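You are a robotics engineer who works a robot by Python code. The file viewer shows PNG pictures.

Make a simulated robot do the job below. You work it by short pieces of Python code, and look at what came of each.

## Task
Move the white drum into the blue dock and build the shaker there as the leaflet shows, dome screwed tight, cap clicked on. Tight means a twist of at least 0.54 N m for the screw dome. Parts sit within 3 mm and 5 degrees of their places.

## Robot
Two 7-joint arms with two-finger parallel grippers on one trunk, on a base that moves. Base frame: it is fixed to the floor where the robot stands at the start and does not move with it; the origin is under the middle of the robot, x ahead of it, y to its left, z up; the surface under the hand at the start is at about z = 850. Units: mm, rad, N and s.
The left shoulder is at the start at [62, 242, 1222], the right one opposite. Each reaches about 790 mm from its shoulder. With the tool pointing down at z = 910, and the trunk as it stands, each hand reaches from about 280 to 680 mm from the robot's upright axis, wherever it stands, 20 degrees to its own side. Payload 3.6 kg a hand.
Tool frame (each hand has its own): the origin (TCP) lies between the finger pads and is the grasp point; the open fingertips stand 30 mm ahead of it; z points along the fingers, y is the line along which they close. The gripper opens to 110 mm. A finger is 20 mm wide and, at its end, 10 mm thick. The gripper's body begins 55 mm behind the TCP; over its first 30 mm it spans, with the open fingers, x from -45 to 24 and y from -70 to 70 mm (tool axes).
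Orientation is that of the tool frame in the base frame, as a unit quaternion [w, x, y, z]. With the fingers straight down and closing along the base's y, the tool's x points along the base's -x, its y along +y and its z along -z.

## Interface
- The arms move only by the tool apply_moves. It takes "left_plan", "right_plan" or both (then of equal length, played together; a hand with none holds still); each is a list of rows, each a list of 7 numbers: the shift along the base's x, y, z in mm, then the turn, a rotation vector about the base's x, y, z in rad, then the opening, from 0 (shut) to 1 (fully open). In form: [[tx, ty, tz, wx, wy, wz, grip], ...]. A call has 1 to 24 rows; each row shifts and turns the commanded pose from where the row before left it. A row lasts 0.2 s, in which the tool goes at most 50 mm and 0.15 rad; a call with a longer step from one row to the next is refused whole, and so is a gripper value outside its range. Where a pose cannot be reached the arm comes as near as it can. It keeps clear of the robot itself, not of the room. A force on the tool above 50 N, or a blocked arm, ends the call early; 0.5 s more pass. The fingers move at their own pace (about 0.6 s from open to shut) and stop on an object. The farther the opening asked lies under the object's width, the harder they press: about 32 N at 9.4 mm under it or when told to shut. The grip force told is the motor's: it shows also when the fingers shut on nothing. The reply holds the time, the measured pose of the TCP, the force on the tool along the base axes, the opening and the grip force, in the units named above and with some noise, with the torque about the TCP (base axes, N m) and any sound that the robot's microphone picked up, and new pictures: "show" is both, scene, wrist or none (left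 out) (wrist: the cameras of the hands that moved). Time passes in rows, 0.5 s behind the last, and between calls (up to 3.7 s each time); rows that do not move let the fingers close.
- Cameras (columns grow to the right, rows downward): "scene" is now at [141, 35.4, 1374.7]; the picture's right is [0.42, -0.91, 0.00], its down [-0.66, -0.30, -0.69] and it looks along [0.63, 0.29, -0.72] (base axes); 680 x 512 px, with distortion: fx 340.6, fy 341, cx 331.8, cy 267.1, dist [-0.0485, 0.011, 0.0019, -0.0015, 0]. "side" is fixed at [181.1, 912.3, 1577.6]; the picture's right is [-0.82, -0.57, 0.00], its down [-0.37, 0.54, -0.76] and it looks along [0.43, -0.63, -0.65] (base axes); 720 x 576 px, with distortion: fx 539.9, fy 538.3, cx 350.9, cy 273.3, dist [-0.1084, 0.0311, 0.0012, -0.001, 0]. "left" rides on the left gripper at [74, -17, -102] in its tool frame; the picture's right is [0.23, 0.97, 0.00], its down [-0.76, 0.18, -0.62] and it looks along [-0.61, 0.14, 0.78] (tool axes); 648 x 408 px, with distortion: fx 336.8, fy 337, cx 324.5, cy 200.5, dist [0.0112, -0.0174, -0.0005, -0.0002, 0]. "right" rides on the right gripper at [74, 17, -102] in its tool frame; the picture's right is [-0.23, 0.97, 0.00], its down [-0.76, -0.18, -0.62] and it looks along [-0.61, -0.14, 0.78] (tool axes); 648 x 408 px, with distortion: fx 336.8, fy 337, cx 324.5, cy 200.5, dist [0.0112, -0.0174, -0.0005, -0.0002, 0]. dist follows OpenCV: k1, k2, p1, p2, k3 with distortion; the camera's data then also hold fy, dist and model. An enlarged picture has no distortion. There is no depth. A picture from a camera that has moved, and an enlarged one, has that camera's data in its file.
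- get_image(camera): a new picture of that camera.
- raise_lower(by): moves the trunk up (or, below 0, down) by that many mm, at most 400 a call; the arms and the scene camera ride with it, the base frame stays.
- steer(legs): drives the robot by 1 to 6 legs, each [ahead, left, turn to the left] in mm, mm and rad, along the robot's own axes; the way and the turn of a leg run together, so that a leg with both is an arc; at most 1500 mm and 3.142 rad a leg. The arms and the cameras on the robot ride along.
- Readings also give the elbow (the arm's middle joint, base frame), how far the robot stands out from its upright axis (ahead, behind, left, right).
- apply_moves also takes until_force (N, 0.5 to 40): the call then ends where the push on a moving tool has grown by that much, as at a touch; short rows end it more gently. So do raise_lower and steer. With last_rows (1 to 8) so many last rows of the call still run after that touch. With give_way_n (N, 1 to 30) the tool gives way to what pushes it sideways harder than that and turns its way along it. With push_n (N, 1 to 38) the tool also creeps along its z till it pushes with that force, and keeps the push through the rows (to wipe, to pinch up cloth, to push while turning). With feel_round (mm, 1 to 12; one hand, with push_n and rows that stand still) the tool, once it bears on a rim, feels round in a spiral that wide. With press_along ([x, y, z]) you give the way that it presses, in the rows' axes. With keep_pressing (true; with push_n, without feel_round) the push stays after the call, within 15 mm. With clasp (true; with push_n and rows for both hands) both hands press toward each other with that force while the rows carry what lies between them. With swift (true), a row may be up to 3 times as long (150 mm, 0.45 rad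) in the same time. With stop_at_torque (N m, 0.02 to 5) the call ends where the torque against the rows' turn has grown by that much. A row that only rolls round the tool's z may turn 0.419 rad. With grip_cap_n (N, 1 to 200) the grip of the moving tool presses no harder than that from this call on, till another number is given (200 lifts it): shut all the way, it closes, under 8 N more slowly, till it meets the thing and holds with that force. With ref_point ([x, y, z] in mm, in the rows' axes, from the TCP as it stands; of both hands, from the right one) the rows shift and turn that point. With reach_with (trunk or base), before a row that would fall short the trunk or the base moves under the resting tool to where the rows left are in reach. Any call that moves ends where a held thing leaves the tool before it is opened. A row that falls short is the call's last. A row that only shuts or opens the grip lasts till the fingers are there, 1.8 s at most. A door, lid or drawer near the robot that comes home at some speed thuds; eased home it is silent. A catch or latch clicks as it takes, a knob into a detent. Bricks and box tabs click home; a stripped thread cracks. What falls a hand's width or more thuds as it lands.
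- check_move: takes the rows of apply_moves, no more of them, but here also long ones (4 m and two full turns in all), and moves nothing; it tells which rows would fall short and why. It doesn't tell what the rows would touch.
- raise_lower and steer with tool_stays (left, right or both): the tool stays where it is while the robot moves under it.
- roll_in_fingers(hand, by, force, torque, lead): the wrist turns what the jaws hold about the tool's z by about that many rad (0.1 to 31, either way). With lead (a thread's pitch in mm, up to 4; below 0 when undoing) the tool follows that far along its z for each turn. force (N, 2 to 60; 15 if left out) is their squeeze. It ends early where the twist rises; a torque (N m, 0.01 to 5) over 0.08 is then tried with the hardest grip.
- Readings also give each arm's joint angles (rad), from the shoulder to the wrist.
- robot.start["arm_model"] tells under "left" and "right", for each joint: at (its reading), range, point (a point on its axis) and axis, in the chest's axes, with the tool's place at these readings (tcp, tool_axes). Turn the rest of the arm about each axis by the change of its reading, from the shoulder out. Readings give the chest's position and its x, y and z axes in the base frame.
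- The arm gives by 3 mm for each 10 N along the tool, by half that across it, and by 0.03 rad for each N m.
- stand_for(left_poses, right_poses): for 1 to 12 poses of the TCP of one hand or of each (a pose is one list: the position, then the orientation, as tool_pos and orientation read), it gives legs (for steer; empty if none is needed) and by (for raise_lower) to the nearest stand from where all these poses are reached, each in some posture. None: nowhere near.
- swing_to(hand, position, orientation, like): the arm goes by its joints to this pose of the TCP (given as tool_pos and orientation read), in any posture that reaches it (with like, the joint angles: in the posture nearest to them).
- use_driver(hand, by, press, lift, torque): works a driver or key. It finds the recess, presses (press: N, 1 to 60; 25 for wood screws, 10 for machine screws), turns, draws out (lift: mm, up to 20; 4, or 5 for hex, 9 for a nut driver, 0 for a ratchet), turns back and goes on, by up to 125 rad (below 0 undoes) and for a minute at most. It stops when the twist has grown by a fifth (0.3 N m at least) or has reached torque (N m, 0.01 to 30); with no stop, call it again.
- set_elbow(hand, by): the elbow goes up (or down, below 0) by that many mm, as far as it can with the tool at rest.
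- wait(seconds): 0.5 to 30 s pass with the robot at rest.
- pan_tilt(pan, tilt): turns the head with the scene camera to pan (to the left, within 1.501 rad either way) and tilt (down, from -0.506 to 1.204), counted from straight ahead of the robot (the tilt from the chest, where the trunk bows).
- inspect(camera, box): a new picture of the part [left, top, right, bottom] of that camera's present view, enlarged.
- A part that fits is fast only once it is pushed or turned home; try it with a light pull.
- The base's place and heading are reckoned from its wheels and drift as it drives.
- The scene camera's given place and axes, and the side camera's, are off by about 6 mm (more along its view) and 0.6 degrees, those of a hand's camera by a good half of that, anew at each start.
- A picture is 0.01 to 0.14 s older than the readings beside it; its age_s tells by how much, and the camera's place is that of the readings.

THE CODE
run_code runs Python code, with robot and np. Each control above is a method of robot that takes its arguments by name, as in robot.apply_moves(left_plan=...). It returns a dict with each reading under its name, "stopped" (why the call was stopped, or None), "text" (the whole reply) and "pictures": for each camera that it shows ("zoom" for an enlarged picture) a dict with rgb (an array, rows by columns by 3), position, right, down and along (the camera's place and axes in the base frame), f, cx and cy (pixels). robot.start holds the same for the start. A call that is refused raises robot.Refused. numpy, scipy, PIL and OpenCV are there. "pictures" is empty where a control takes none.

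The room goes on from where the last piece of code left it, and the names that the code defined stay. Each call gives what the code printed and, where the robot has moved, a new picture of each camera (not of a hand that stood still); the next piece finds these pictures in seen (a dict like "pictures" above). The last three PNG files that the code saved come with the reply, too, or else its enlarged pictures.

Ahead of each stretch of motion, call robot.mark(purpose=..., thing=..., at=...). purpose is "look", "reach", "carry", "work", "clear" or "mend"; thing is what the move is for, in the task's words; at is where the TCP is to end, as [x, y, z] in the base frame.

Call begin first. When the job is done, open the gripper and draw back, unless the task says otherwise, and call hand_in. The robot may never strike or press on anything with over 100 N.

Request:
begin()

```text
The code runs in /workdir/runs/start0.
time_s: 0.0
left_tool_pos: [351.1, 388.6, 1153.5]
left_orientation: [0.0, 0.0, 1.0, 0.001]
left_contact_force: [0.2, -0.3, -0.5]
left_wrist_torque: [-0.01, 0.0, -0.01]
left_finger_gap: 109.8
left_grasp_force: 0.1
left_joint angles: [1.504, 1.403, -0.934, 2.115, 2.855, -2.601, 1.812]
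left_elbow: [140.3, 545.2, 1226.4]
right_tool_pos: [346.2, 32.6, 1181.7]
right_orientation: [0.0, 0.0, 1.0, 0.0]
right_contact_force: [0.0, -0.2, -0.1]
right_wrist_torque: [0.01, 0.02, 0.03]
right_finger_gap: 109.9
right_grasp_force: 0.0
right_joint angles: [2.161, 0.143, -1.559, 1.784, -1.696, 1.881, -2.105]
right_elbow: [339.8, -255.9, 1366.4]
trunk travel left (down, up): [-337.0, 426.0]
robot x, y, heading: [-0.1, -3.5, -0.001]
stands out: [420.0, 270.0, 615.0, 312.0]
chest position: [42.0, 0.5, 1224.5]
chest axes: [[0.9932, 0.0, -0.1166], [0.0, 1.0, -0.0002], [0.1166, 0.0002, 0.9932]]
head pan, tilt: [0.431, 0.81]
at 0 s; pictures: scene, right, left, side
```

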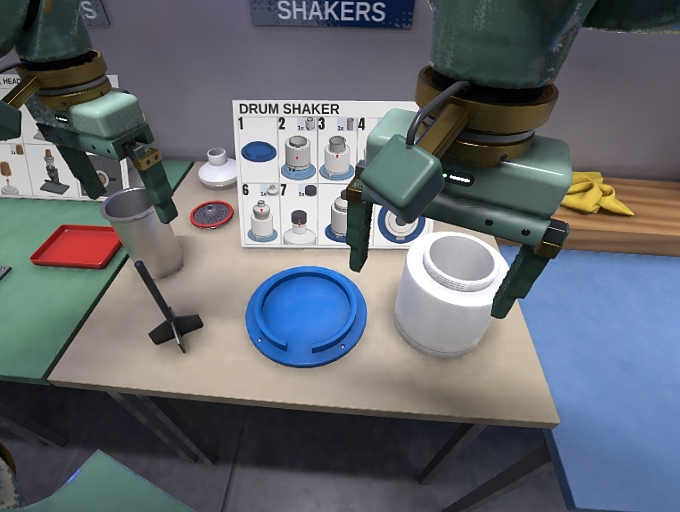

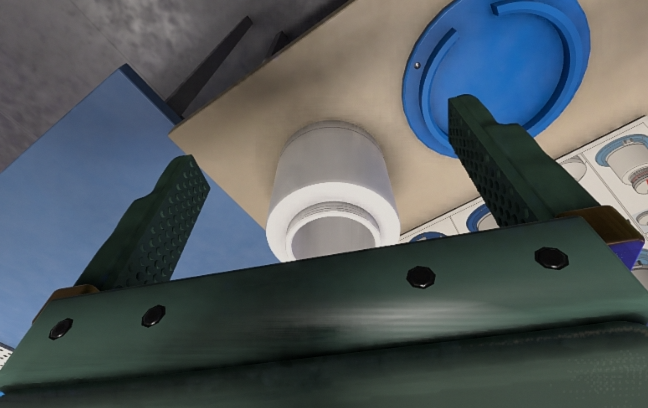

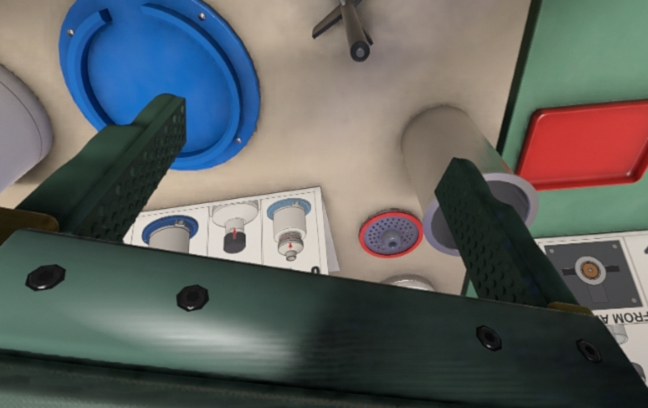

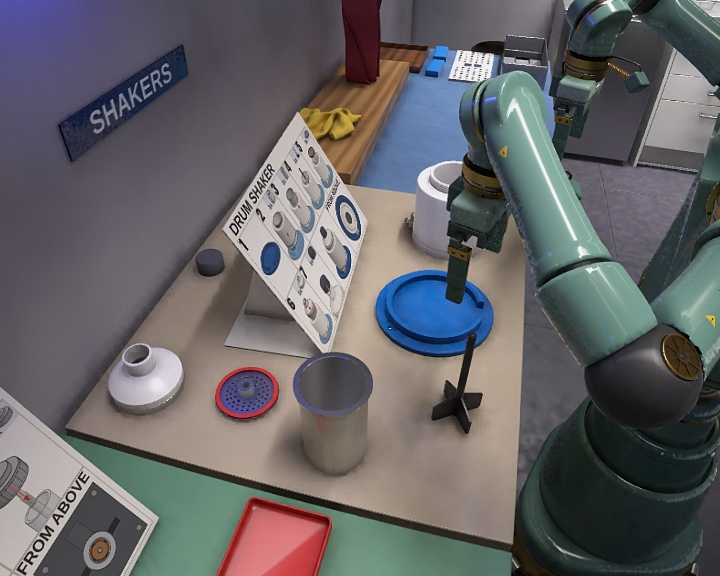

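```python
from PIL import Image
import cv2
def sv(r,name):
    p=r['pictures']; k=list(p.keys())[0]
    Image.fromarray(p[k]['rgb']).save(name); return p[k]
a=sv(robot.inspect(camera='scene',box=[225,90,445,255]),'a.png')
b=sv(robot.inspect(camera='side',box=[210,100,390,360]),'b.png')
print(a['rgb'].shape,b['rgb'].shape)
print({k:v for k,v in a.items() if k!='rgb'})
print(robot.start.keys())
print(robot.start['arm_model'])
```

```text
(513, 680, 3) (579, 720, 3)
{'position': array([ 141. ,   35.4, 1374.7]), 'right': array([ 0.4173, -0.9088,  0.    ]), 'down': array([-0.6585, -0.3024, -0.6891]), 'along': array([ 0.6263,  0.2876, -0.7246]), 'f': 1032.6, 'cx': 328.9, 'cy': 549.0, 'age_s': 0.02}
dict_keys(['stopped', 'text', 'time_s', 'left_tool_pos', 'left_orientation', 'left_contact_force', 'left_wrist_torque', 'left_finger_gap', 'left_grasp_force', 'left_joint angles', 'left_elbow', 'right_tool_pos', 'right_orientation', 'right_contact_force', 'right_wrist_torque', 'right_finger_gap', 'right_grasp_force', 'right_joint angles', 'right_elbow', 'trunk travel left (down, up)', 'robot x, y, heading', 'stands out', 'chest position', 'chest axes', 'head pan, tilt', 'pictures', 'arm_model'])
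{'left': {'at': [1.5036, 1.40377, -0.9341, 2.11447, 2.85553, -2.59984, 1.81078], 'range': [[-1.15192, 2.96706], [-0.40143, 2.56563], [-2.56563, 2.56563], [0.03491, 2.51327], [-2.86234, 2.86234], [-2.86234, 2.86234], [-3.00197, 3.00197]], 'point': [[19.4, 173.4, 0.2], [19.4, 241.5, 0.3], [35.0, 333.8, -0.8], [95.4, 545.2, 12.6], [169.7, 510.2, 63.6], [292.1, 387.9, 155.3], [298.5, 388.0, 100.7]], 'axis': [[0.0, -1.0, -0.0002], [0.0667, -0.0002, 0.9978], [-0.1658, -0.9861, 0.0109], [0.5314, -0.0986, -0.8414], [-0.6252, 0.6246, -0.4681], [-0.8938, 0.205, 0.3988], [-0.1165, -0.0004, 0.9932]], 'slides': [False, False, False, False, False, False, False], 'tcp': [314.3, 388.0, -33.4], 'tool_axes': [[-0.9932, -0.0007, -0.1165], [-0.0008, 1.0, 0.0003], [0.1165, 0.0004, -0.9932]]}, 'right': {'at': [2.16159, 0.14277, -1.55858, 1.78303, -1.69611, 1.88094, -2.10434], 'range': [[-1.15192, 2.96706], [-0.40143, 2.56563], [-2.56563, 2.56563], [0.03491, 2.51327], [-2.86234, 2.86234], [-2.86234, 2.86234], [-3.00197, 3.00197]], 'point': [[19.4, -173.9, 0.2], [19.4, -242.0, 0.2], [96.4, -255.3, 51.8], [279.1, -257.5, 174.9], [297.3, -163.6, 188.6], [284.7, 31.8, 183.0], [291.1, 31.8, 128.4]], 'axis': [[0.0, -1.0, -0.0002], [0.5574, 0.0002, -0.8303], [0.8218, -0.1425, 0.5517], [-0.5588, -0.0123, 0.8292], [-0.0642, 0.9975, -0.0285], [-0.682, 0.4409, -0.5835], [0.1167, 0.0006, -0.9932]], 'slides': [False, False, False, False, False, False, False], 'tcp': [306.9, 31.9, -5.7], 'tool_axes': [[-0.9932, 0.0002, -0.1167], [0.0001, 1.0, 0.0006], [0.1167, 0.0006, -0.9932]]}}
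at 0 s; pictures: a.png, b.png
```

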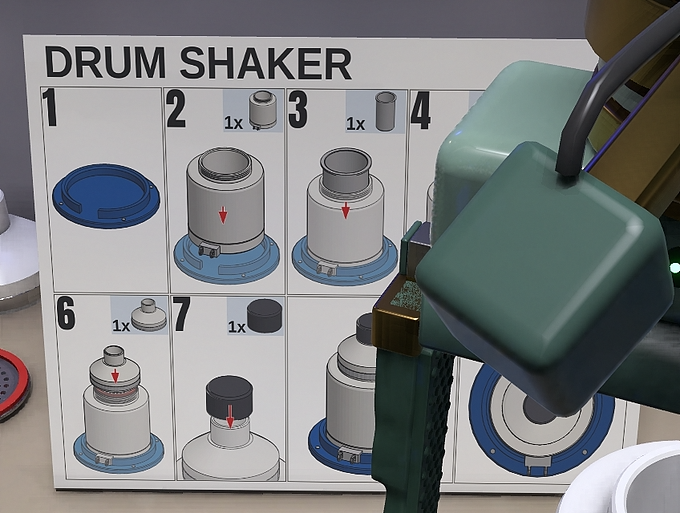

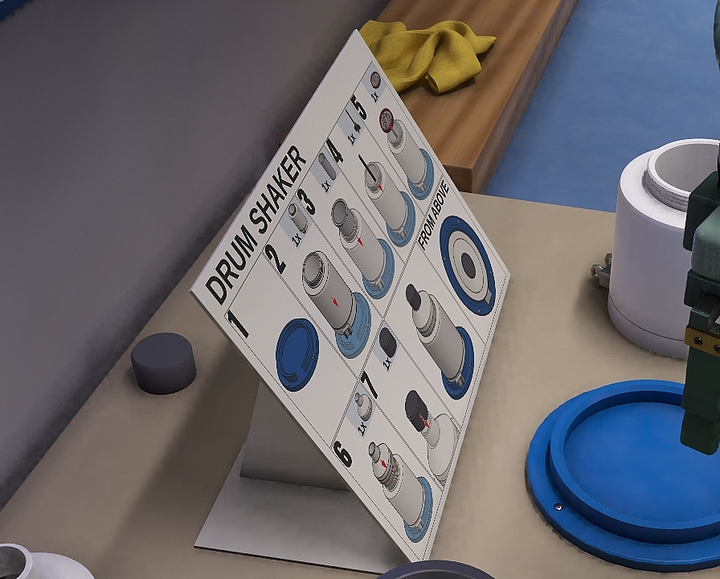

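```python
b=sv(robot.inspect(camera='side',box=[265,120,365,220]),'b.png')
c=sv(robot.inspect(camera='scene',box=[270,110,380,190]),'c.png')
d=sv(robot.inspect(camera='scene',box=[235,175,345,255]),'d.png')
```

```text
at 0 s; pictures: b.png, c.png, d.png
```

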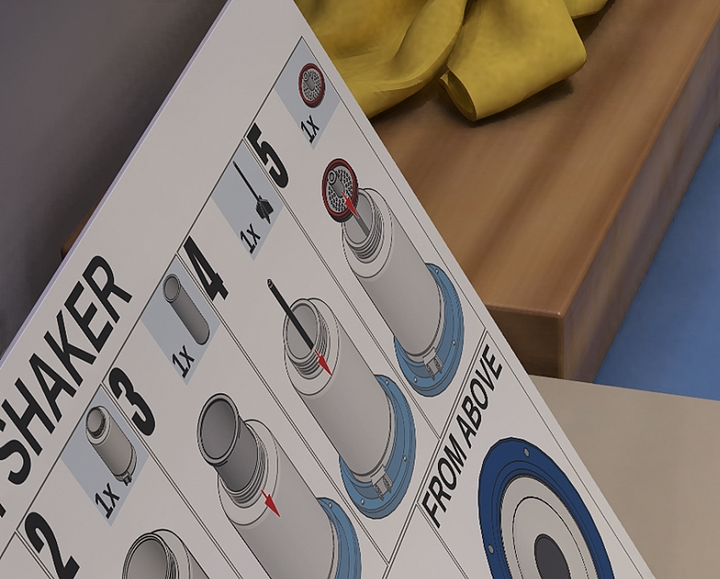

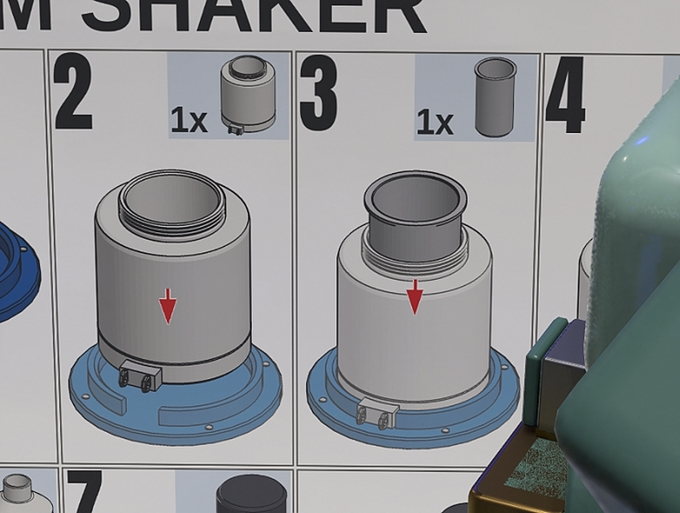

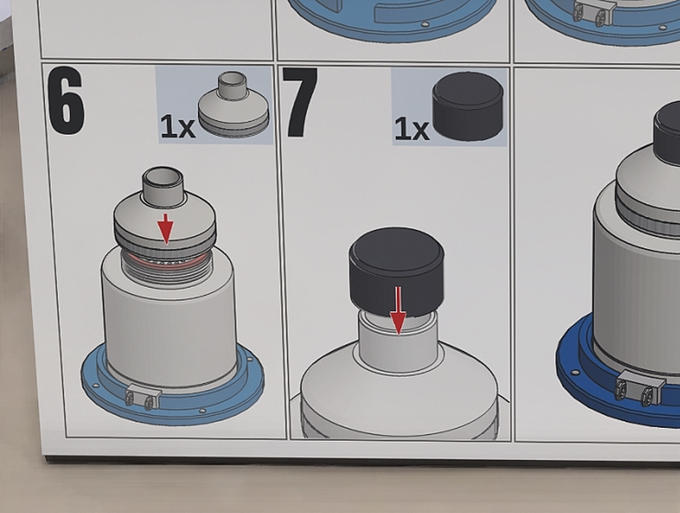

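```python
def cam(p): return p
def ray(p,u,v):
    x=(u-p['cx'])/p['f']; y=(v-p['cy'])/p.get('fy',p['f'])
    if 'dist' in p and p['dist'] is not None:
        K=np.array([[p['f'],0,p['cx']],[0,p.get('fy',p['f']),p['cy']],[0,0,1.]])
        x,y=cv2.undistortPoints(np.array([[[u,v]]],float),K,np.array(p['dist'],float))[0,0]
    d=x*np.array(p['right'])+y*np.array(p['down'])+np.array(p['along'])
    return np.array(p['position'],float),d/np.linalg.norm(d)
def onz(p,u,v,z):
    o,d=ray(p,u,v); return o+d*(z-o[2])/d[2]
def proj(p,P):
    P=np.atleast_2d(np.array(P,float))-p['position']
    R=np.array([p['right'],p['down'],p['along']])
    Q=P@R.T
    x=Q[:,0]/Q[:,2]; y=Q[:,1]/Q[:,2]
    if 'dist' in p and p['dist'] is not None:
        k1,k2,p1,p2,k3=p['dist']; r2=x*x+y*y; f=1+k1*r2+k2*r2*r2+k3*r2**3
        x,y=x*f+2*p1*x*y+p2*(r2+2*x*x), y*f+p1*(r2+2*y*y)+2*p2*x*y
    return np.stack([p['cx']+p['f']*x,p['cy']+p.get('fy',p['f'])*y],1)
def tri(*obs):
    A=np.zeros((3,3));b=np.zeros(3);L=[]
    for p,u,v in obs:
        o,d=ray(p,u,v);M=np.eye(3)-np.outer(d,d);A+=M;b+=M@o;L.append((o,M))
    X=np.linalg.solve(A,b)
    return X,[round(float(np.linalg.norm(M@(X-o))),1) for o,M in L]
S0=robot.start['pictures']
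for k in S0: print(k,{a:b for a,b in S0[k].items() if a!='rgb'})
# rectify leaflet
b=sv(robot.inspect(camera='side',box=[255,108,375,258]),'b.png')
side=S0['side']
src=[]
for (u,v) in [(223,232),(298,111),(369,226),(327,357)]:
    o,d=ray(side,u,v); src.append(proj(b,o+d*700)[0])
src=np.float32(src); dst=np.float32([[0,0],[1600,0],[1600,1200],[0,1200]])
H=cv2.getPerspectiveTransform(src,dst)
im=cv2.warpPerspective(b['rgb'],H,(1600,1200),flags=cv2.INTER_CUBIC)
Image.fromarray(im[:,700:]).save('b.png')
e=sv(robot.inspect(camera='side',box=[95,320,295,440]),'e.png')
f=sv(robot.inspect(camera='scene',box=[170,135,260,240]),'f.png')
```

```text
scene {'position': array([ 141. ,   35.4, 1374.7]), 'right': array([ 0.4173, -0.9088,  0.    ]), 'down': array([-0.6585, -0.3024, -0.6891]), 'along': array([ 0.6263,  0.2876, -0.7246]), 'f': 340.6, 'cx': 331.8, 'cy': 267.1, 'fy': 341.0, 'dist': array([-0.0485,  0.011 ,  0.0019, -0.0015,  0.    ]), 'model': 'radial', 'age_s': 0.02}
right {'position': array([ 273.8,   49.6, 1284. ]), 'right': array([ 2.278e-01,  9.737e-01, -7.000e-04]), 'down': array([ 0.7624, -0.178 ,  0.6221]), 'along': array([ 0.6055, -0.1423, -0.783 ]), 'f': 336.8, 'cx': 324.5, 'cy': 200.5, 'fy': 337.0, 'dist': array([ 0.0112, -0.0174, -0.0005, -0.0002,  0.    ]), 'model': 'radial', 'age_s': 0.034}
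left {'position': array([ 277.7,  371.9, 1256. ]), 'right': array([-2.293e-01,  9.734e-01, -4.000e-04]), 'down': array([0.761 , 0.1796, 0.6234]), 'along': array([ 0.6069,  0.1426, -0.7819]), 'f': 336.8, 'cx': 324.5, 'cy': 200.5, 'fy': 337.0, 'dist': array([ 0.0112, -0.0174, -0.0005, -0.0002,  0.    ]), 'model': 'radial', 'age_s': 0.034}
side {'position': array([ 181.1,  912.3, 1577.6]), 'right': array([-0.8248, -0.5654,  0.    ]), 'down': array([-0.3678,  0.5366, -0.7595]), 'along': array([ 0.4294, -0.6264, -0.6505]), 'f': 539.9, 'cx': 350.9, 'cy': 273.3, 'fy': 538.3, 'dist': array([-0.1084,  0.0311,  0.0012, -0.001 ,  0.    ]), 'model': 'radial', 'age_s': 0.04}
at 0 s; pictures: b.png, e.png, f.png
```

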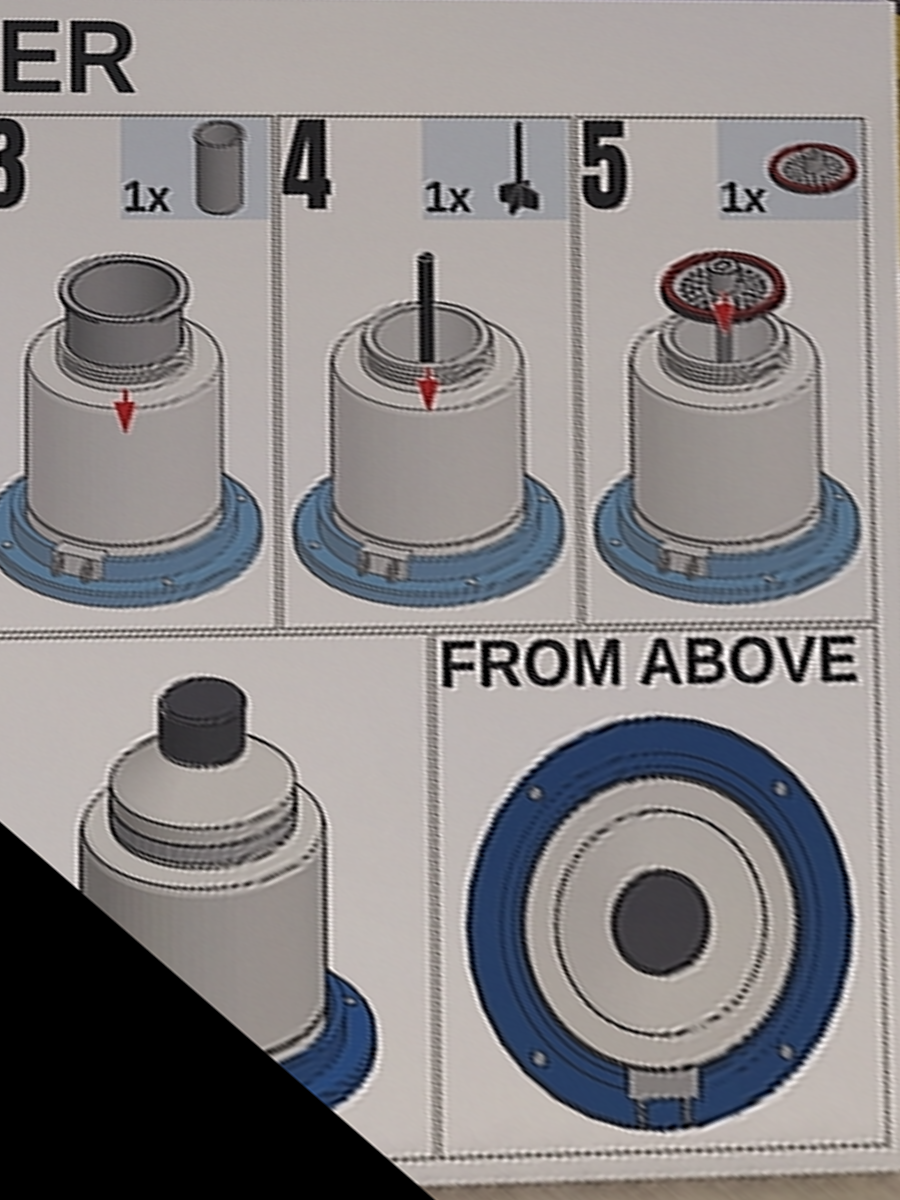

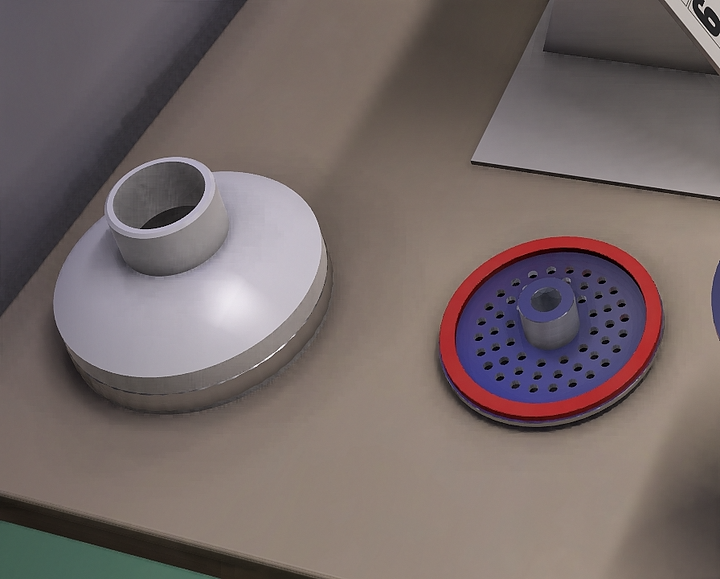

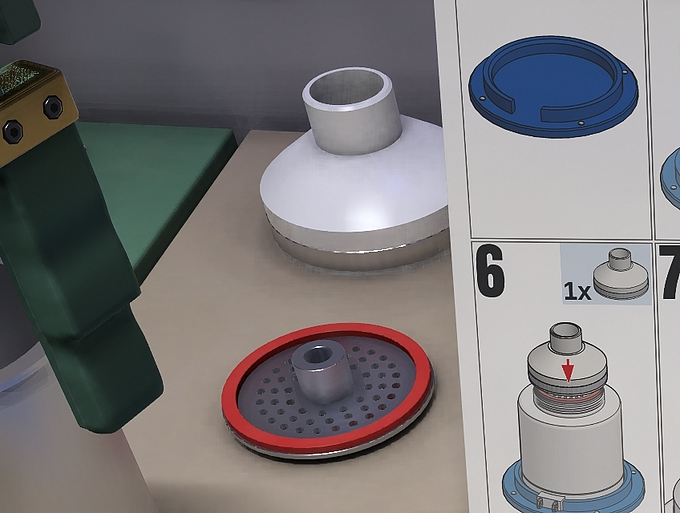

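```python
Z={}
Z['sc_drum']=sv(robot.inspect(camera='scene',box=[375,220,535,365]),'a.png')
Z['sc_dock']=sv(robot.inspect(camera='scene',box=[235,255,380,375]),'b.png')
Z['si_drum']=sv(robot.inspect(camera='side',box=[385,150,505,270]),'c.png')
```

```text
at 0 s; pictures: a.png, b.png, c.png
```

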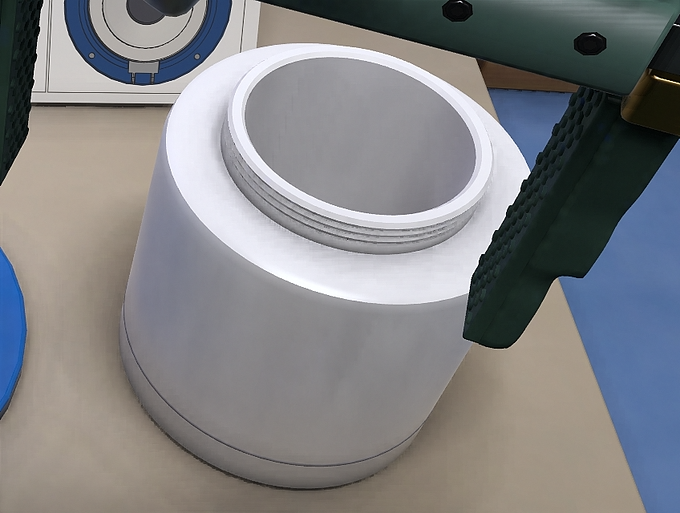

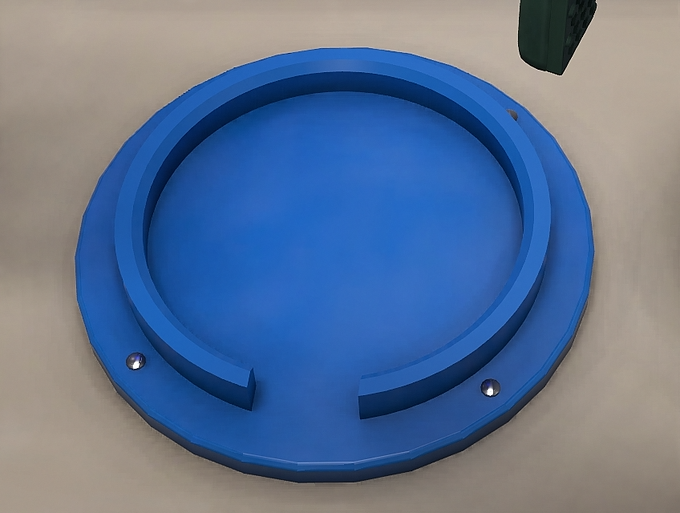

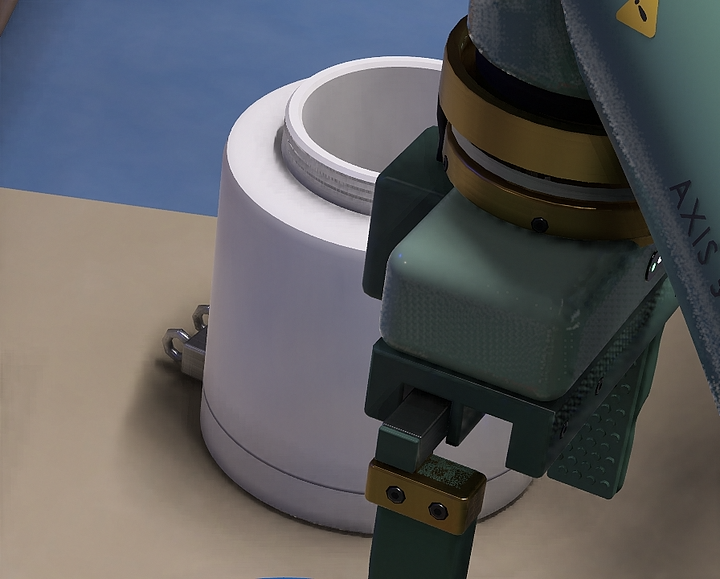

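```python
Z['si_dock']=sv(robot.inspect(camera='side',box=[365,255,505,367]),'d.png')
Z['r_drum']=sv(robot.inspect(camera='right',box=[230,110,440,270]),'e.png')
Z['l_dock']=sv(robot.inspect(camera='left',box=[20,0,300,180]),'f.png')
```

```text
at 0 s; pictures: d.png, e.png, f.png
```

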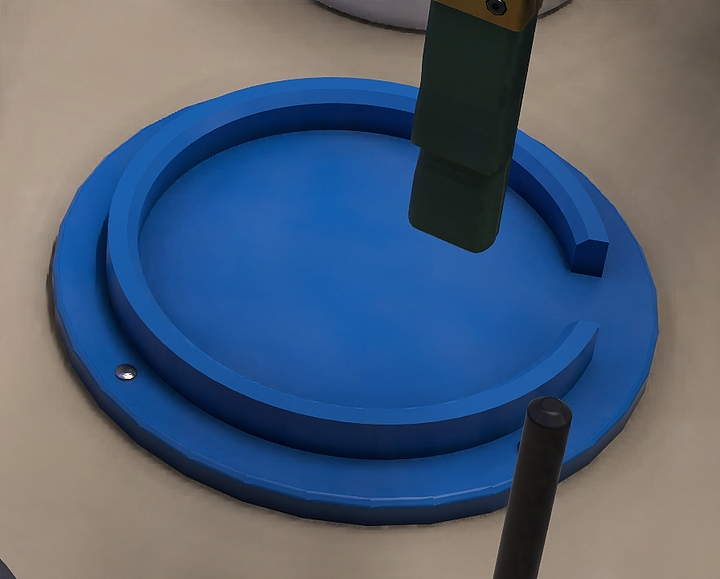

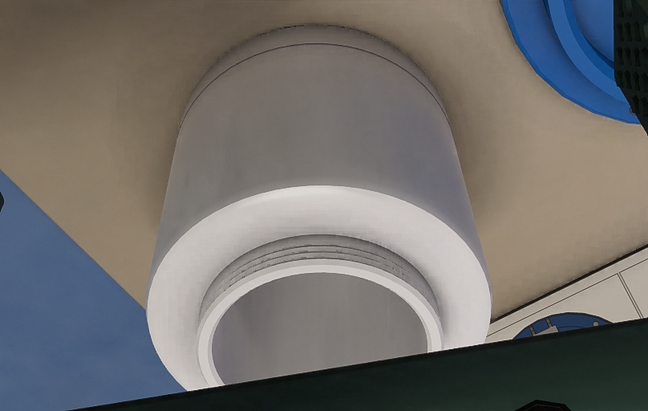

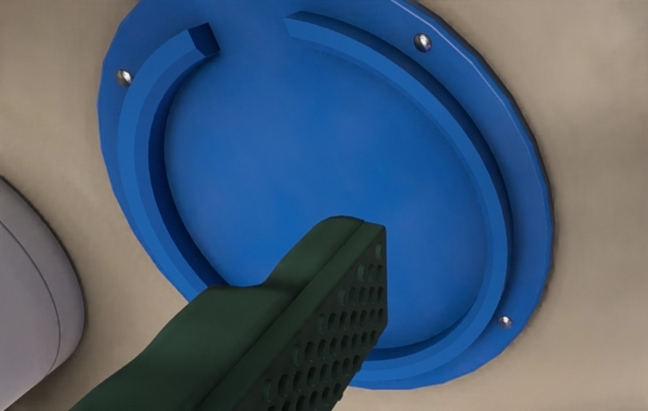

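```python
Z['r_dock']=sv(robot.inspect(camera='right',box=[380,0,620,165]),'a.png')
Z['si_cup']=sv(robot.inspect(camera='side',box=[280,320,500,490]),'b.png')
Z['l_cup']=sv(robot.inspect(camera='left',box=[340,90,560,300]),'c.png')
```

```text
at 0 s; pictures: a.png, b.png, c.png
```

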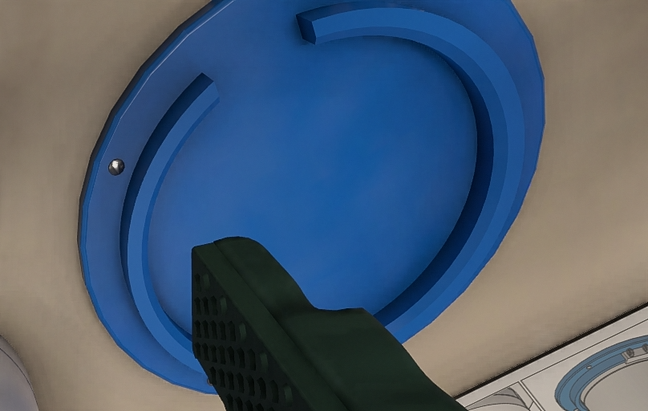

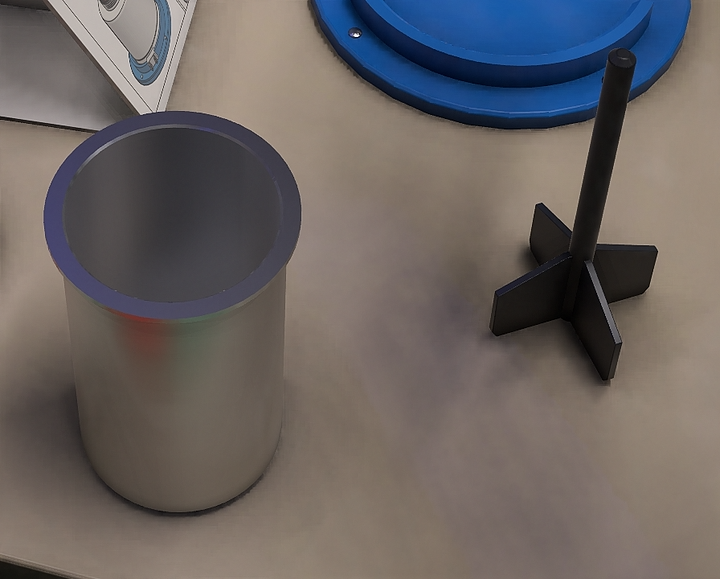

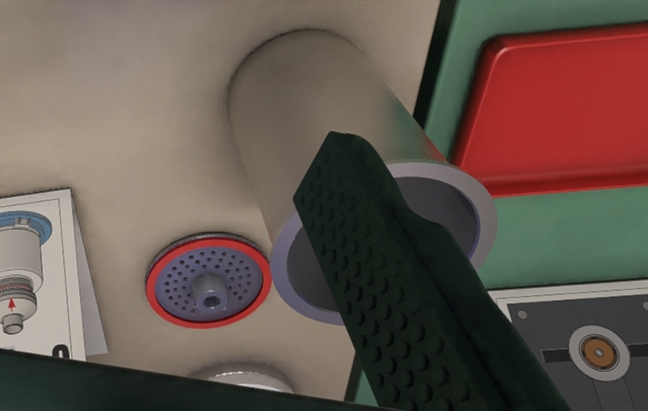

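```python
Z['sc_cup']=sv(robot.inspect(camera='scene',box=[80,175,240,360]),'d.png')
Z['l_pad']=sv(robot.inspect(camera='left',box=[290,0,410,75]),'e.png')
Z['si_cap']=sv(robot.inspect(camera='side',box=[165,215,285,315]),'f.png')
```

```text
at 0 s; pictures: d.png, e.png, f.png
```

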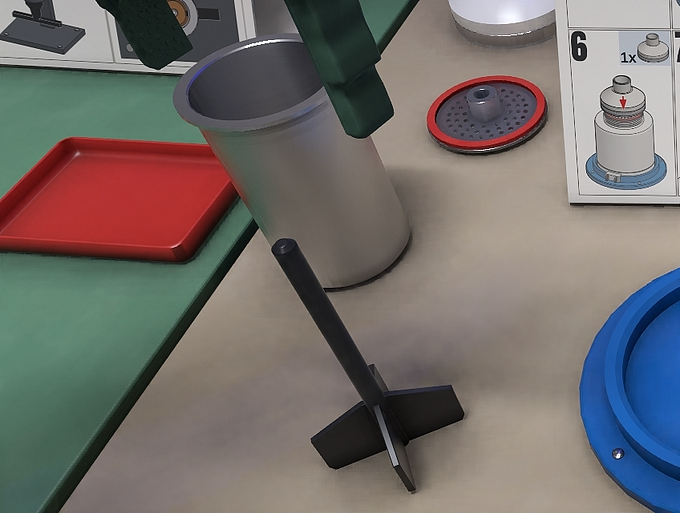

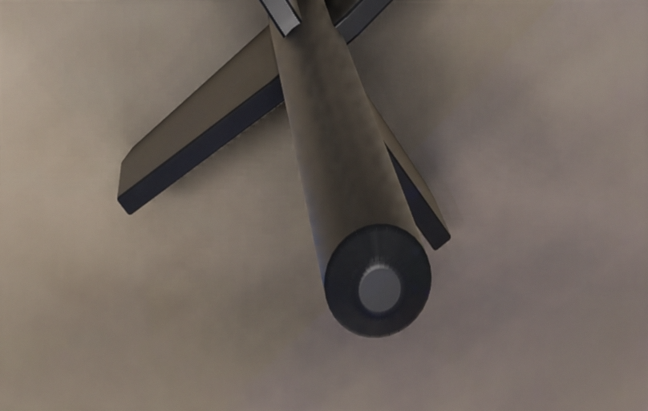

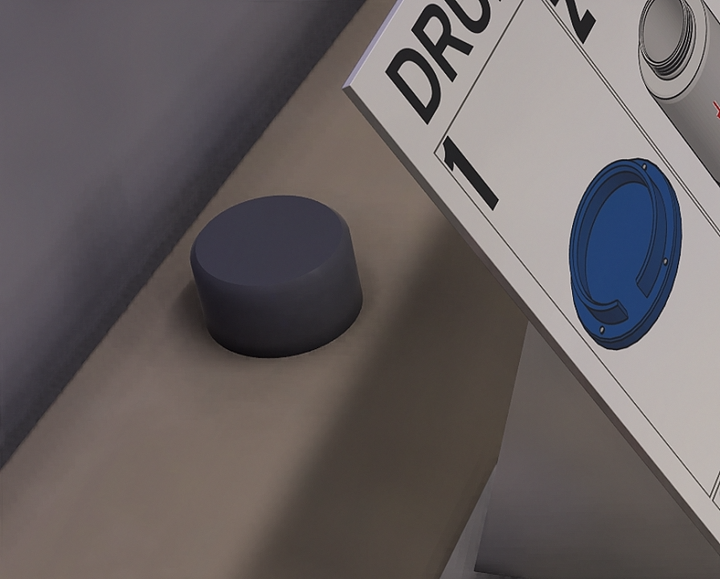

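```python
from scipy.spatial.transform import Rotation as Rot
from scipy.optimize import least_squares
Z['si_dome']=e; Z['sc_dome']=f
def grp(k): return {'sc':'scene','si':'side','r':'right','l':'left'}[k.split('_')[0]]
for k,g in [('sc_0','scene'),('si_0','side'),('r_0','right'),('l_0','left')]: Z[k]=S0[g]
obs={
'A':[('sc_dock',490,387),('r_dock',116,166),('l_dock',124,77)],
'B':[('sc_dock',135,360),('l_dock',423,42),('sc_cup',618,453)],
'C':[('si_dock',126,372),('l_dock',506,322),('si_cup',355,33)],
'pad':[('sc_cup',285,245),('l_pad',380,288),('si_cup',622,57),('si_dock',549,406)],
'boss':[('sc_dome',318,355),('si_dome',546,298),('l_cup',211,301)],
'dome':[('sc_dome',347,89),('si_dome',160,197)],
'gRout_top':[('sc_dock',359,394),('si_dock',609,242),('l_dock',208,23),('r_dock',202,72)],
'gRout_bot':[('sc_dock',361,419),('si_dock',602,277)],
'gRin_bot':[('si_dock',571,271),('l_dock',220,51)],
'gLout_top':[('sc_dock',248,387),('si_dock',599,323),('r_dock',296,15)],
'gLout_bot':[('sc_dock',252,410)],
'leafBL':[('sc_cup',569,204),('l_cup',71,189)],
}
obs.pop('gLout_bot')
cams=['scene','side','right','left']
def adj(p,d):
    q=dict(p); R=Rot.from_rotvec(d[3:])
    q['position']=np.array(p['position'])+d[:3]
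    for k in ['right','down','along']: q[k]=R.apply(p[k])
    return q
names=list(obs)
X0=[tri(*[(Z[k],u,v) for k,u,v in obs[n]]) for n in names]
for n,x in zip(names,X0): print(n,np.round(x[0],1),x[1])
sig={'scene':(4,0.007),'side':(4,0.007),'right':(2.2,0.004),'left':(2.2,0.004)}
def res(x):
    r=[]
    D={c:x[6*i:6*i+6] for i,c in enumerate(cams)}
    for c in cams: r+=list(D[c][:3]/sig[c][0])+list(D[c][3:]/sig[c][1])
    for j,n in enumerate(names):
        P=x[24+3*j:27+3*j]
        for k,u,v in obs[n]:
            r+=list((proj(adj(Z[k],D[grp(k)]),P)[0]-[u,v])/1.5)
    return np.array(r)
s=least_squares(res,np.r_[np.zeros(24),np.concatenate([x[0] for x in X0])],x_scale='jac')
D={c:s.x[6*i:6*i+6] for i,c in enumerate(cams)}
for c in cams: print(c,np.round(D[c][:3],1),np.round(np.degrees(D[c][3:]),2))
for j,n in enumerate(names): print(n,np.round(s.x[24+3*j:27+3*j],1))
print(np.round(s.fun[24:],1))
```

```text
A [416.8 134.6 875.9] [7.4, 7.3, 0.2]
B [366.7 270.3 883.2] [1.4, 2.5, 1.2]
C [507.  313.1 867.2] [0.8, 1.7, 0.9]
pad [ 326.2  408.8 1043.2] [3.3, 3.7, 1.2, 0.6]
boss [618.8 566.9 890.6] [5.5, 2.3, 6.8]
dome [762.8 651.9 944.4] [0.5, 0.5]
gRout_top [384.7 175.4 884.2] [8.8, 2.7, 4.1, 10.3]
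gRout_bot [383.2 181.4 875.6] [0.3, 0.3]
gRin_bot [398.2 173.2 864.7] [0.7, 0.7]
gLout_top [371.  213.5 885. ] [9.8, 1.1, 10.0]
leafBL [543.  429.8 881.2] [2.7, 2.7]
scene [-1.8 -5.8 -4.4] [-0.39 -0.16 -0.6 ]
side [-1.1  1.4 -0.2] [ 0.23 -0.25 -0.06]
right [0.7 2.6 2. ] [ 0.35 -0.   -0.31]
left [ 0.2 -1.2 -0.6] [-0.26  0.2   0.45]
A [418.6 130.8 871.7]
B [372.  263.5 868.1]
C [511.3 310.7 858.2]
pad [ 329.3  405.3 1033.5]
boss [629.2 566.1 876.8]
dome [780.1 648.1 929. ]
gRout_top [387.5 172.7 878.3]
gRout_bot [388.4 172.4 861. ]
gRin_bot [403.3 163.6 849.1]
gLout_top [374.3 212.4 878. ]
leafBL [562.5 433.1 853. ]
[-0.1 -3.4 -3.1 -2.6  1.  -0.7  0.4 -0.3  0.3 -0.6 -0.1 -0.3 -0.4 -0.4
  0.5 -1.4 -0.3 -0.5  0.3 -0.2  0.1 -0.1 -0.1 -1.4  0.1  0.8  0.2 -0.3
  0.2  0.3 -0.1  0.2 -0.   0.  -0.  -0.  -1.1  2.9  1.1  1.4 -2.5  3.9
  1.6  1.2 -0.3  0.4 -0.3 -0.4 -0.9 -0.6  0.3 -1.3  0.7  1.3  0.4  0.1
  1.6  1.3  0.4 -0.7  0.2 -0.7]
at 0 s; pictures: none, as the robot has not moved
```

```python
# circles: name -> (axis name, z0, r0, {pic:[pts]})
circ={
'dr_in':('drum',1020,42,{'sc_drum':[(245,118),(330,57),(476,158),(395,215),(300,190),(420,82)],'r_drum':[(212,345),(318,273),(428,345),(250,290),(390,293)],'si_drum':[(299,115),(380,66),(340,160),(378,170),(430,70)]}),
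'dr_sh':('drum',1000,72,{'sc_drum':[(165,135),(200,220),(300,287),(400,304),(470,294),(220,62),(290,43)],'r_drum':[(147,315),(200,217),(318,185),(440,220),(491,310),(185,388)],'si_drum':[(226,150),(270,215),(365,250),(255,100)]}),
'dr_gr':('drum',870,72,{'sc_drum':[(124,310),(170,398),(250,452),(330,465),(415,432)],'r_drum':[(185,110),(230,66),(313,43),(400,68),(443,110)],'si_drum':[(203,385),(250,452),(365,492)]}),
'dk_ib':('dock',858,75,{'sc_dock':[(148,245),(200,143),(335,92),(470,140),(522,225)],'si_dock':[(138,245),(200,162),(330,130),(410,139),(571,271)],'l_dock':[(220,51),(166,140),(190,230),(225,283),(440,328),(380,348)],'r_dock':[(316,44),(385,36),(450,65),(477,140),(440,245),(380,310)]}),
'cup_o':('cup',1010,48,{'si_cup':[(44,218),(175,111),(301,205),(175,319)],'sc_cup':[(173,95),(240,132),(270,35),(320,110)],'l_cup':[(270,260),(420,161),(497,225),(335,324)]}),
'str_o':('str',860,48,{'si_dome':[(440,340),(565,236),(662,310),(535,417)],'sc_dome':[(221,405),(335,323),(431,372),(310,449)],'l_cup':[(146,285),(215,238),(271,277),(205,328)]}),
}
ax0={'drum':(515,0),'dock':(460,220),'cup':(490,550),'str':(629,566)}
def cdist(p,c,z,r,pts):
    out=[]
    for u,v in pts:
        P=onz(p,u,v,z); d=P[:2]-c; Q=np.r_[c+d/np.linalg.norm(d)*r,z]
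        t=np.array([-d[1],d[0],0])/np.linalg.norm(d)
        a,b=proj(p,[Q,Q+t*0.5]); T=(b-a)/np.linalg.norm(b-a)
        out.append(T[0]*(v-a[1])-T[1]*(u-a[0]))
    return out
sig={'scene':(5,0.007),'side':(5,0.007),'right':(2.5,0.004),'left':(2.5,0.004)}
def bundle(obs,circ,ax0,extra=None,sp=1.5,verbose=True):
    names=list(obs); cn=list(circ); an=list(ax0)
    X0=[tri(*[(Z[k],u,v) for k,u,v in obs[n]])[0] for n in names]
    x0=np.r_[np.zeros(24),np.concatenate(X0),np.concatenate([ax0[a] for a in an]),np.concatenate([circ[c][1:3] for c in cn])]
    def un(x):
        D={c:x[6*i:6*i+6] for i,c in enumerate(cams)}; i=24
        P={n:x[i+3*j:i+3*j+3] for j,n in enumerate(names)}; i+=3*len(names)
        A={n:x[i+2*j:i+2*j+2] for j,n in enumerate(an)}; i+=2*len(an)
        C={n:x[i+2*j:i+2*j+2] for j,n in enumerate(cn)}
        return D,P,A,C
    def res(x,lab=None):
        D,P,A,C=un(x); r=[]
        for c in cams: r+=list(D[c][:3]/sig[c][0])+list(D[c][3:]/sig[c][1])
        cache={}
        def g(k):
            if k not in cache: cache[k]=adj(Z[k],D[grp(k)])
            return cache[k]
        for n in names:
            for k,u,v in obs[n]:
                e=(proj(g(k),P[n])[0]-[u,v]); r+=list(e/sp)
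                if lab is not None: lab.append((n,k,np.round(e,1)))
        for n in cn:
            for k,pts in circ[n][3].items():
                e=np.array(cdist(g(k),A[circ[n][0]],C[n][0],C[n][1],pts)); r+=list(e/sp)
                if lab is not None: lab.append((n,k,np.round(e,1) if len(e)<9 else np.round([e.mean(),e.std()],1)))
        if extra: r+=list(extra(D,P,A,C,g))
        return np.array(r)
    s=least_squares(res,x0,x_scale='jac',loss='soft_l1')
    D,P,A,C=un(s.x)
    for c in cams: print(c,np.round(D[c][:3],1),np.round(np.degrees(D[c][3:]),2))
    for d in (P,A,C):
        for n in d: print(n,np.round(d[n],1))
    if verbose:
        lab=[];res(s.x,lab)
        for l in lab: print(*l)
    return D,P,A,C
def ex(D,P,A,C,g): return [(P['A'][2]-P['B'][2])/0.3,(P['A'][2]-P['C'][2])/0.3,(P['leafBL'][2]-853)/3]
D,P,A,C=bundle(obs,circ,ax0,ex)
```

```text
scene [-0.  -7.9  1.2] [-0.35  0.06 -0.44]
side [-1.8  1.3 -0.7] [ 0.06 -0.3  -0.02]
right [0.  1.4 1.7] [ 0.1  -0.07 -0.2 ]
left [ 0.4 -0.5 -3.8] [-0.06 -0.07  0.43]
A [422.  130.9 866.2]
B [374.1 265.6 866.2]
C [508.6 314.2 866.2]
pad [ 329.1  405.8 1037. ]
boss [627.5 565.8 880.8]
dome [777.8 647.8 932.8]
gRout_top [388.2 171.7 880.9]
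gRout_bot [388.7 171.8 864.3]
gRin_bot [399.9 174.6 863.6]
gLout_top [374.4 212.  881.4]
leafBL [563.4 434.9 853.8]
drum [549.5  -4.3]
dock [465.7 222.2]
cup [450.7 563.9]
str [627.3 565.8]
dr_in [1019.1   47.7]
dr_sh [1000.6   78.7]
dr_gr [878.6  80.5]
dk_ib [865.7  80.3]
cup_o [1012.4   52.7]
str_o [863.1  51.7]
A sc_dock [ 0.3 -0.5]
A r_dock [-0.5 -0.7]
A l_dock [0.5 0. ]
B sc_dock [ 0.3 -0.1]
B l_dock [ 0.  -0.2]
B sc_cup [-0.4 -0.1]
C si_dock [ 0.  -0.2]
C l_dock [ 0.5 -0.2]
C si_cup [ 0.  -0.4]
pad sc_cup [-0.2  0.3]
pad l_pad [ 0.  -0.1]
pad si_cup [-0.3 -2.5]
pad si_dock [-0.1  0.6]
boss sc_dome [ 0.3 -0.2]
boss si_dome [0.4 0.6]
boss l_cup [-0.   0.9]
dome sc_dome [-0.2  0.3]
dome si_dome [-0.1 -0.3]
gRout_top sc_dock [-0.2  4.7]
gRout_top si_dock [0.8 2.5]
gRout_top l_dock [-18.5   3.4]
gRout_top r_dock [8.5 5.3]
gRout_bot sc_dock [-0.3  0.5]
gRout_bot si_dock [-0.4 -0.4]
gRin_bot si_dock [-0.9 -0.6]
gRin_bot l_dock [ 0.3 -1.7]
gLout_top sc_dock [0.7 1.6]
gLout_top si_dock [0.7 0.3]
gLout_top r_dock [12.1  4.2]
leafBL sc_cup [ 0.6 -0.4]
leafBL l_cup [ 0.4 -0.6]
dr_in sc_drum [ 0.3 -0.   0.4  0.4  0.1 -0.6]
dr_in r_drum [-1.1 -0.5  1.4  0.5 -2.2]
dr_in si_drum [ 1.5  0.3  0.4 -2.7 -1.9]
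dr_sh sc_drum [ 1.  -0.1  0.5 -1.   1.2 -0.6  0.9]
dr_sh r_drum [-1.3  2.  -0.7 -0.5  0.7 -1.1]
dr_sh si_drum [-1.1  0.5 -0.6  0.6]
dr_gr sc_drum [-0.5 -4.6 -0.9  0.5  0.3]
dr_gr r_drum [ 1.5  0.9  0.6 -0.9  0.8]
dr_gr si_drum [-1.2  0.2  0.5]
dk_ib sc_dock [ 0.7 -0.  -1.2 -5.5  1.3]
dk_ib si_dock [ 0.6  0.3 -1.1 -0.   1.2]
dk_ib l_dock [ 0.9 -0.4 -1.3  3.2 -2.7  0.9]
dk_ib r_dock [-9.3 -4.8  1.   0.8 -1.1  1.9]
cup_o si_cup [-1.  -0.2 -1.1 -0.4]
cup_o sc_cup [0.7 2.7 1.1 6.8]
cup_o l_cup [-0.  -0.5  0.6  0.7]
str_o si_dome [-0.5  0.2 -0.6  0.1]
str_o sc_dome [0.2 0.8 0.4 0.3]
str_o l_cup [-0.7  0.7 -0.4 -0.3]
at 0 s; pictures: none, as the robot has not moved
```

```python
def G(k): return adj(Z[k],D[grp(k)])
np.set_printoptions(suppress=True,precision=1)
for n,(u,v) in {'NL':(48,380),'NR':(560,424),'FL':(195,161)}.items(): print(n,onz(G('sc_0'),u,v,854))
for n,(u,v) in {'NL':(512,545),'FL':(66,428)}.items(): print('side',n,onz(G('si_0'),u,v,854))
print('leafTL',tri((G('sc_0'),233,100),(G('si_0'),223,231)))
print('leafTR',tri((G('sc_0'),418,101),(G('si_0'),298,111)))
print('leafBR',onz(G('si_0'),369,226,856))
print('cap bottom pts',[onz(G('si_cap'),u,v,854) for u,v in [(210,335),(270,358),(330,343),(362,300)]])
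for z in (880,885,890): print('cap top',z,onz(G('si_cap'),270,240,z))
c=A['drum']
for z in (866,870,875,880):
    for nm,(u,v) in {'eye1':(177,345),'eye2':(204,320),'blockcorner_top':(186,345),'blockcorner_bot':(182,373)}.items():
        p=onz(G('si_drum'),u,v,z); d=p[:2]-c; print(z,nm,p,round(np.linalg.norm(d),1),round(np.degrees(np.arctan2(d[1],d[0])),1))
for u,v in [(229,115),(493,165),(400,228),(300,203),(330,47)]:
    p=onz(G('sc_drum'),u,v,1019); print('neck top outer',np.linalg.norm(p[:2]-c))
for u,v in [(222,150),(300,237),(390,254),(450,238)]:
    p=onz(G('sc_drum'),u,v,1001); print('neck bot outer',np.linalg.norm(p[:2]-c))
Z['si_lug']=sv(robot.inspect(camera='side',box=[395,200,435,240]),'a.png')
Z['sc_fing']=sv(robot.inspect(camera='scene',box=[470,215,590,325]),'b.png')
Z['sc_fing2']=sv(robot.inspect(camera='scene',box=[320,180,420,280]),'c.png')
```

```text
NL [168.8 545.8 854. ]
NR [ 439.2 -218.7  854. ]
FL [823.  785.1 854. ]
side NL [170.5 555.  854. ]
side FL [821.8 783.6 854. ]
leafTL (array([ 698.3,  493.3, 1116.4]), [2.2, 2.2])
leafTR (array([ 828.3,  150.1, 1135.3]), [8.4, 8.4])
leafBR [720.5  56.5 856. ]
cap bottom pts [array([925.4, 393. , 854. ]), array([898. , 389.9, 854. ]), array([886. , 371.8, 854. ]), array([893.8, 347.6, 854. ])]
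cap top 880 [920.2 362.  880. ]
cap top 885 [914.9 366.  885. ]
cap top 890 [909.5 369.9 890. ]
866 eye1 [650.9   1.8 866. ] 101.6 3.5
866 eye2 [650.6 -24.1 866. ] 103.0 -11.1
866 blockcorner_top [647.3  -0.6 866. ] 97.9 2.2
866 blockcorner_bot [637.3  20.7 866. ] 91.4 15.9
870 eye1 [648.2   7.  870. ] 99.4 6.5
870 eye2 [647.9 -18.9 870. ] 99.5 -8.4
870 blockcorner_top [644.7   4.5 870. ] 95.6 5.3
870 blockcorner_bot [634.7  25.8 870. ] 90.4 19.4
875 eye1 [644.9  13.4 875. ] 97.1 10.5
875 eye2 [644.6 -12.3 875. ] 95.5 -4.8
875 blockcorner_top [641.4  11.  875. ] 93.2 9.4
875 blockcorner_bot [631.5  32.  875. ] 89.8 23.9
880 eye1 [641.6  19.8 880. ] 95.3 14.7
880 eye2 [641.3  -5.7 880. ] 91.9 -0.8
880 blockcorner_top [638.1  17.4 880. ] 91.2 13.8
880 blockcorner_bot [628.3  38.3 880. ] 89.6 28.4
neck top outer 54.60408961920188
neck top outer 54.68876287083503
neck top outer 54.56106663229542
neck top outer 53.98916128516058
neck top outer 54.82438228031436
neck bot outer 54.18717193286884
neck bot outer 53.88859751985906
neck bot outer 53.274867331512866
neck bot outer 54.40276829935991
at 0 s; pictures: a.png, b.png, c.png
```

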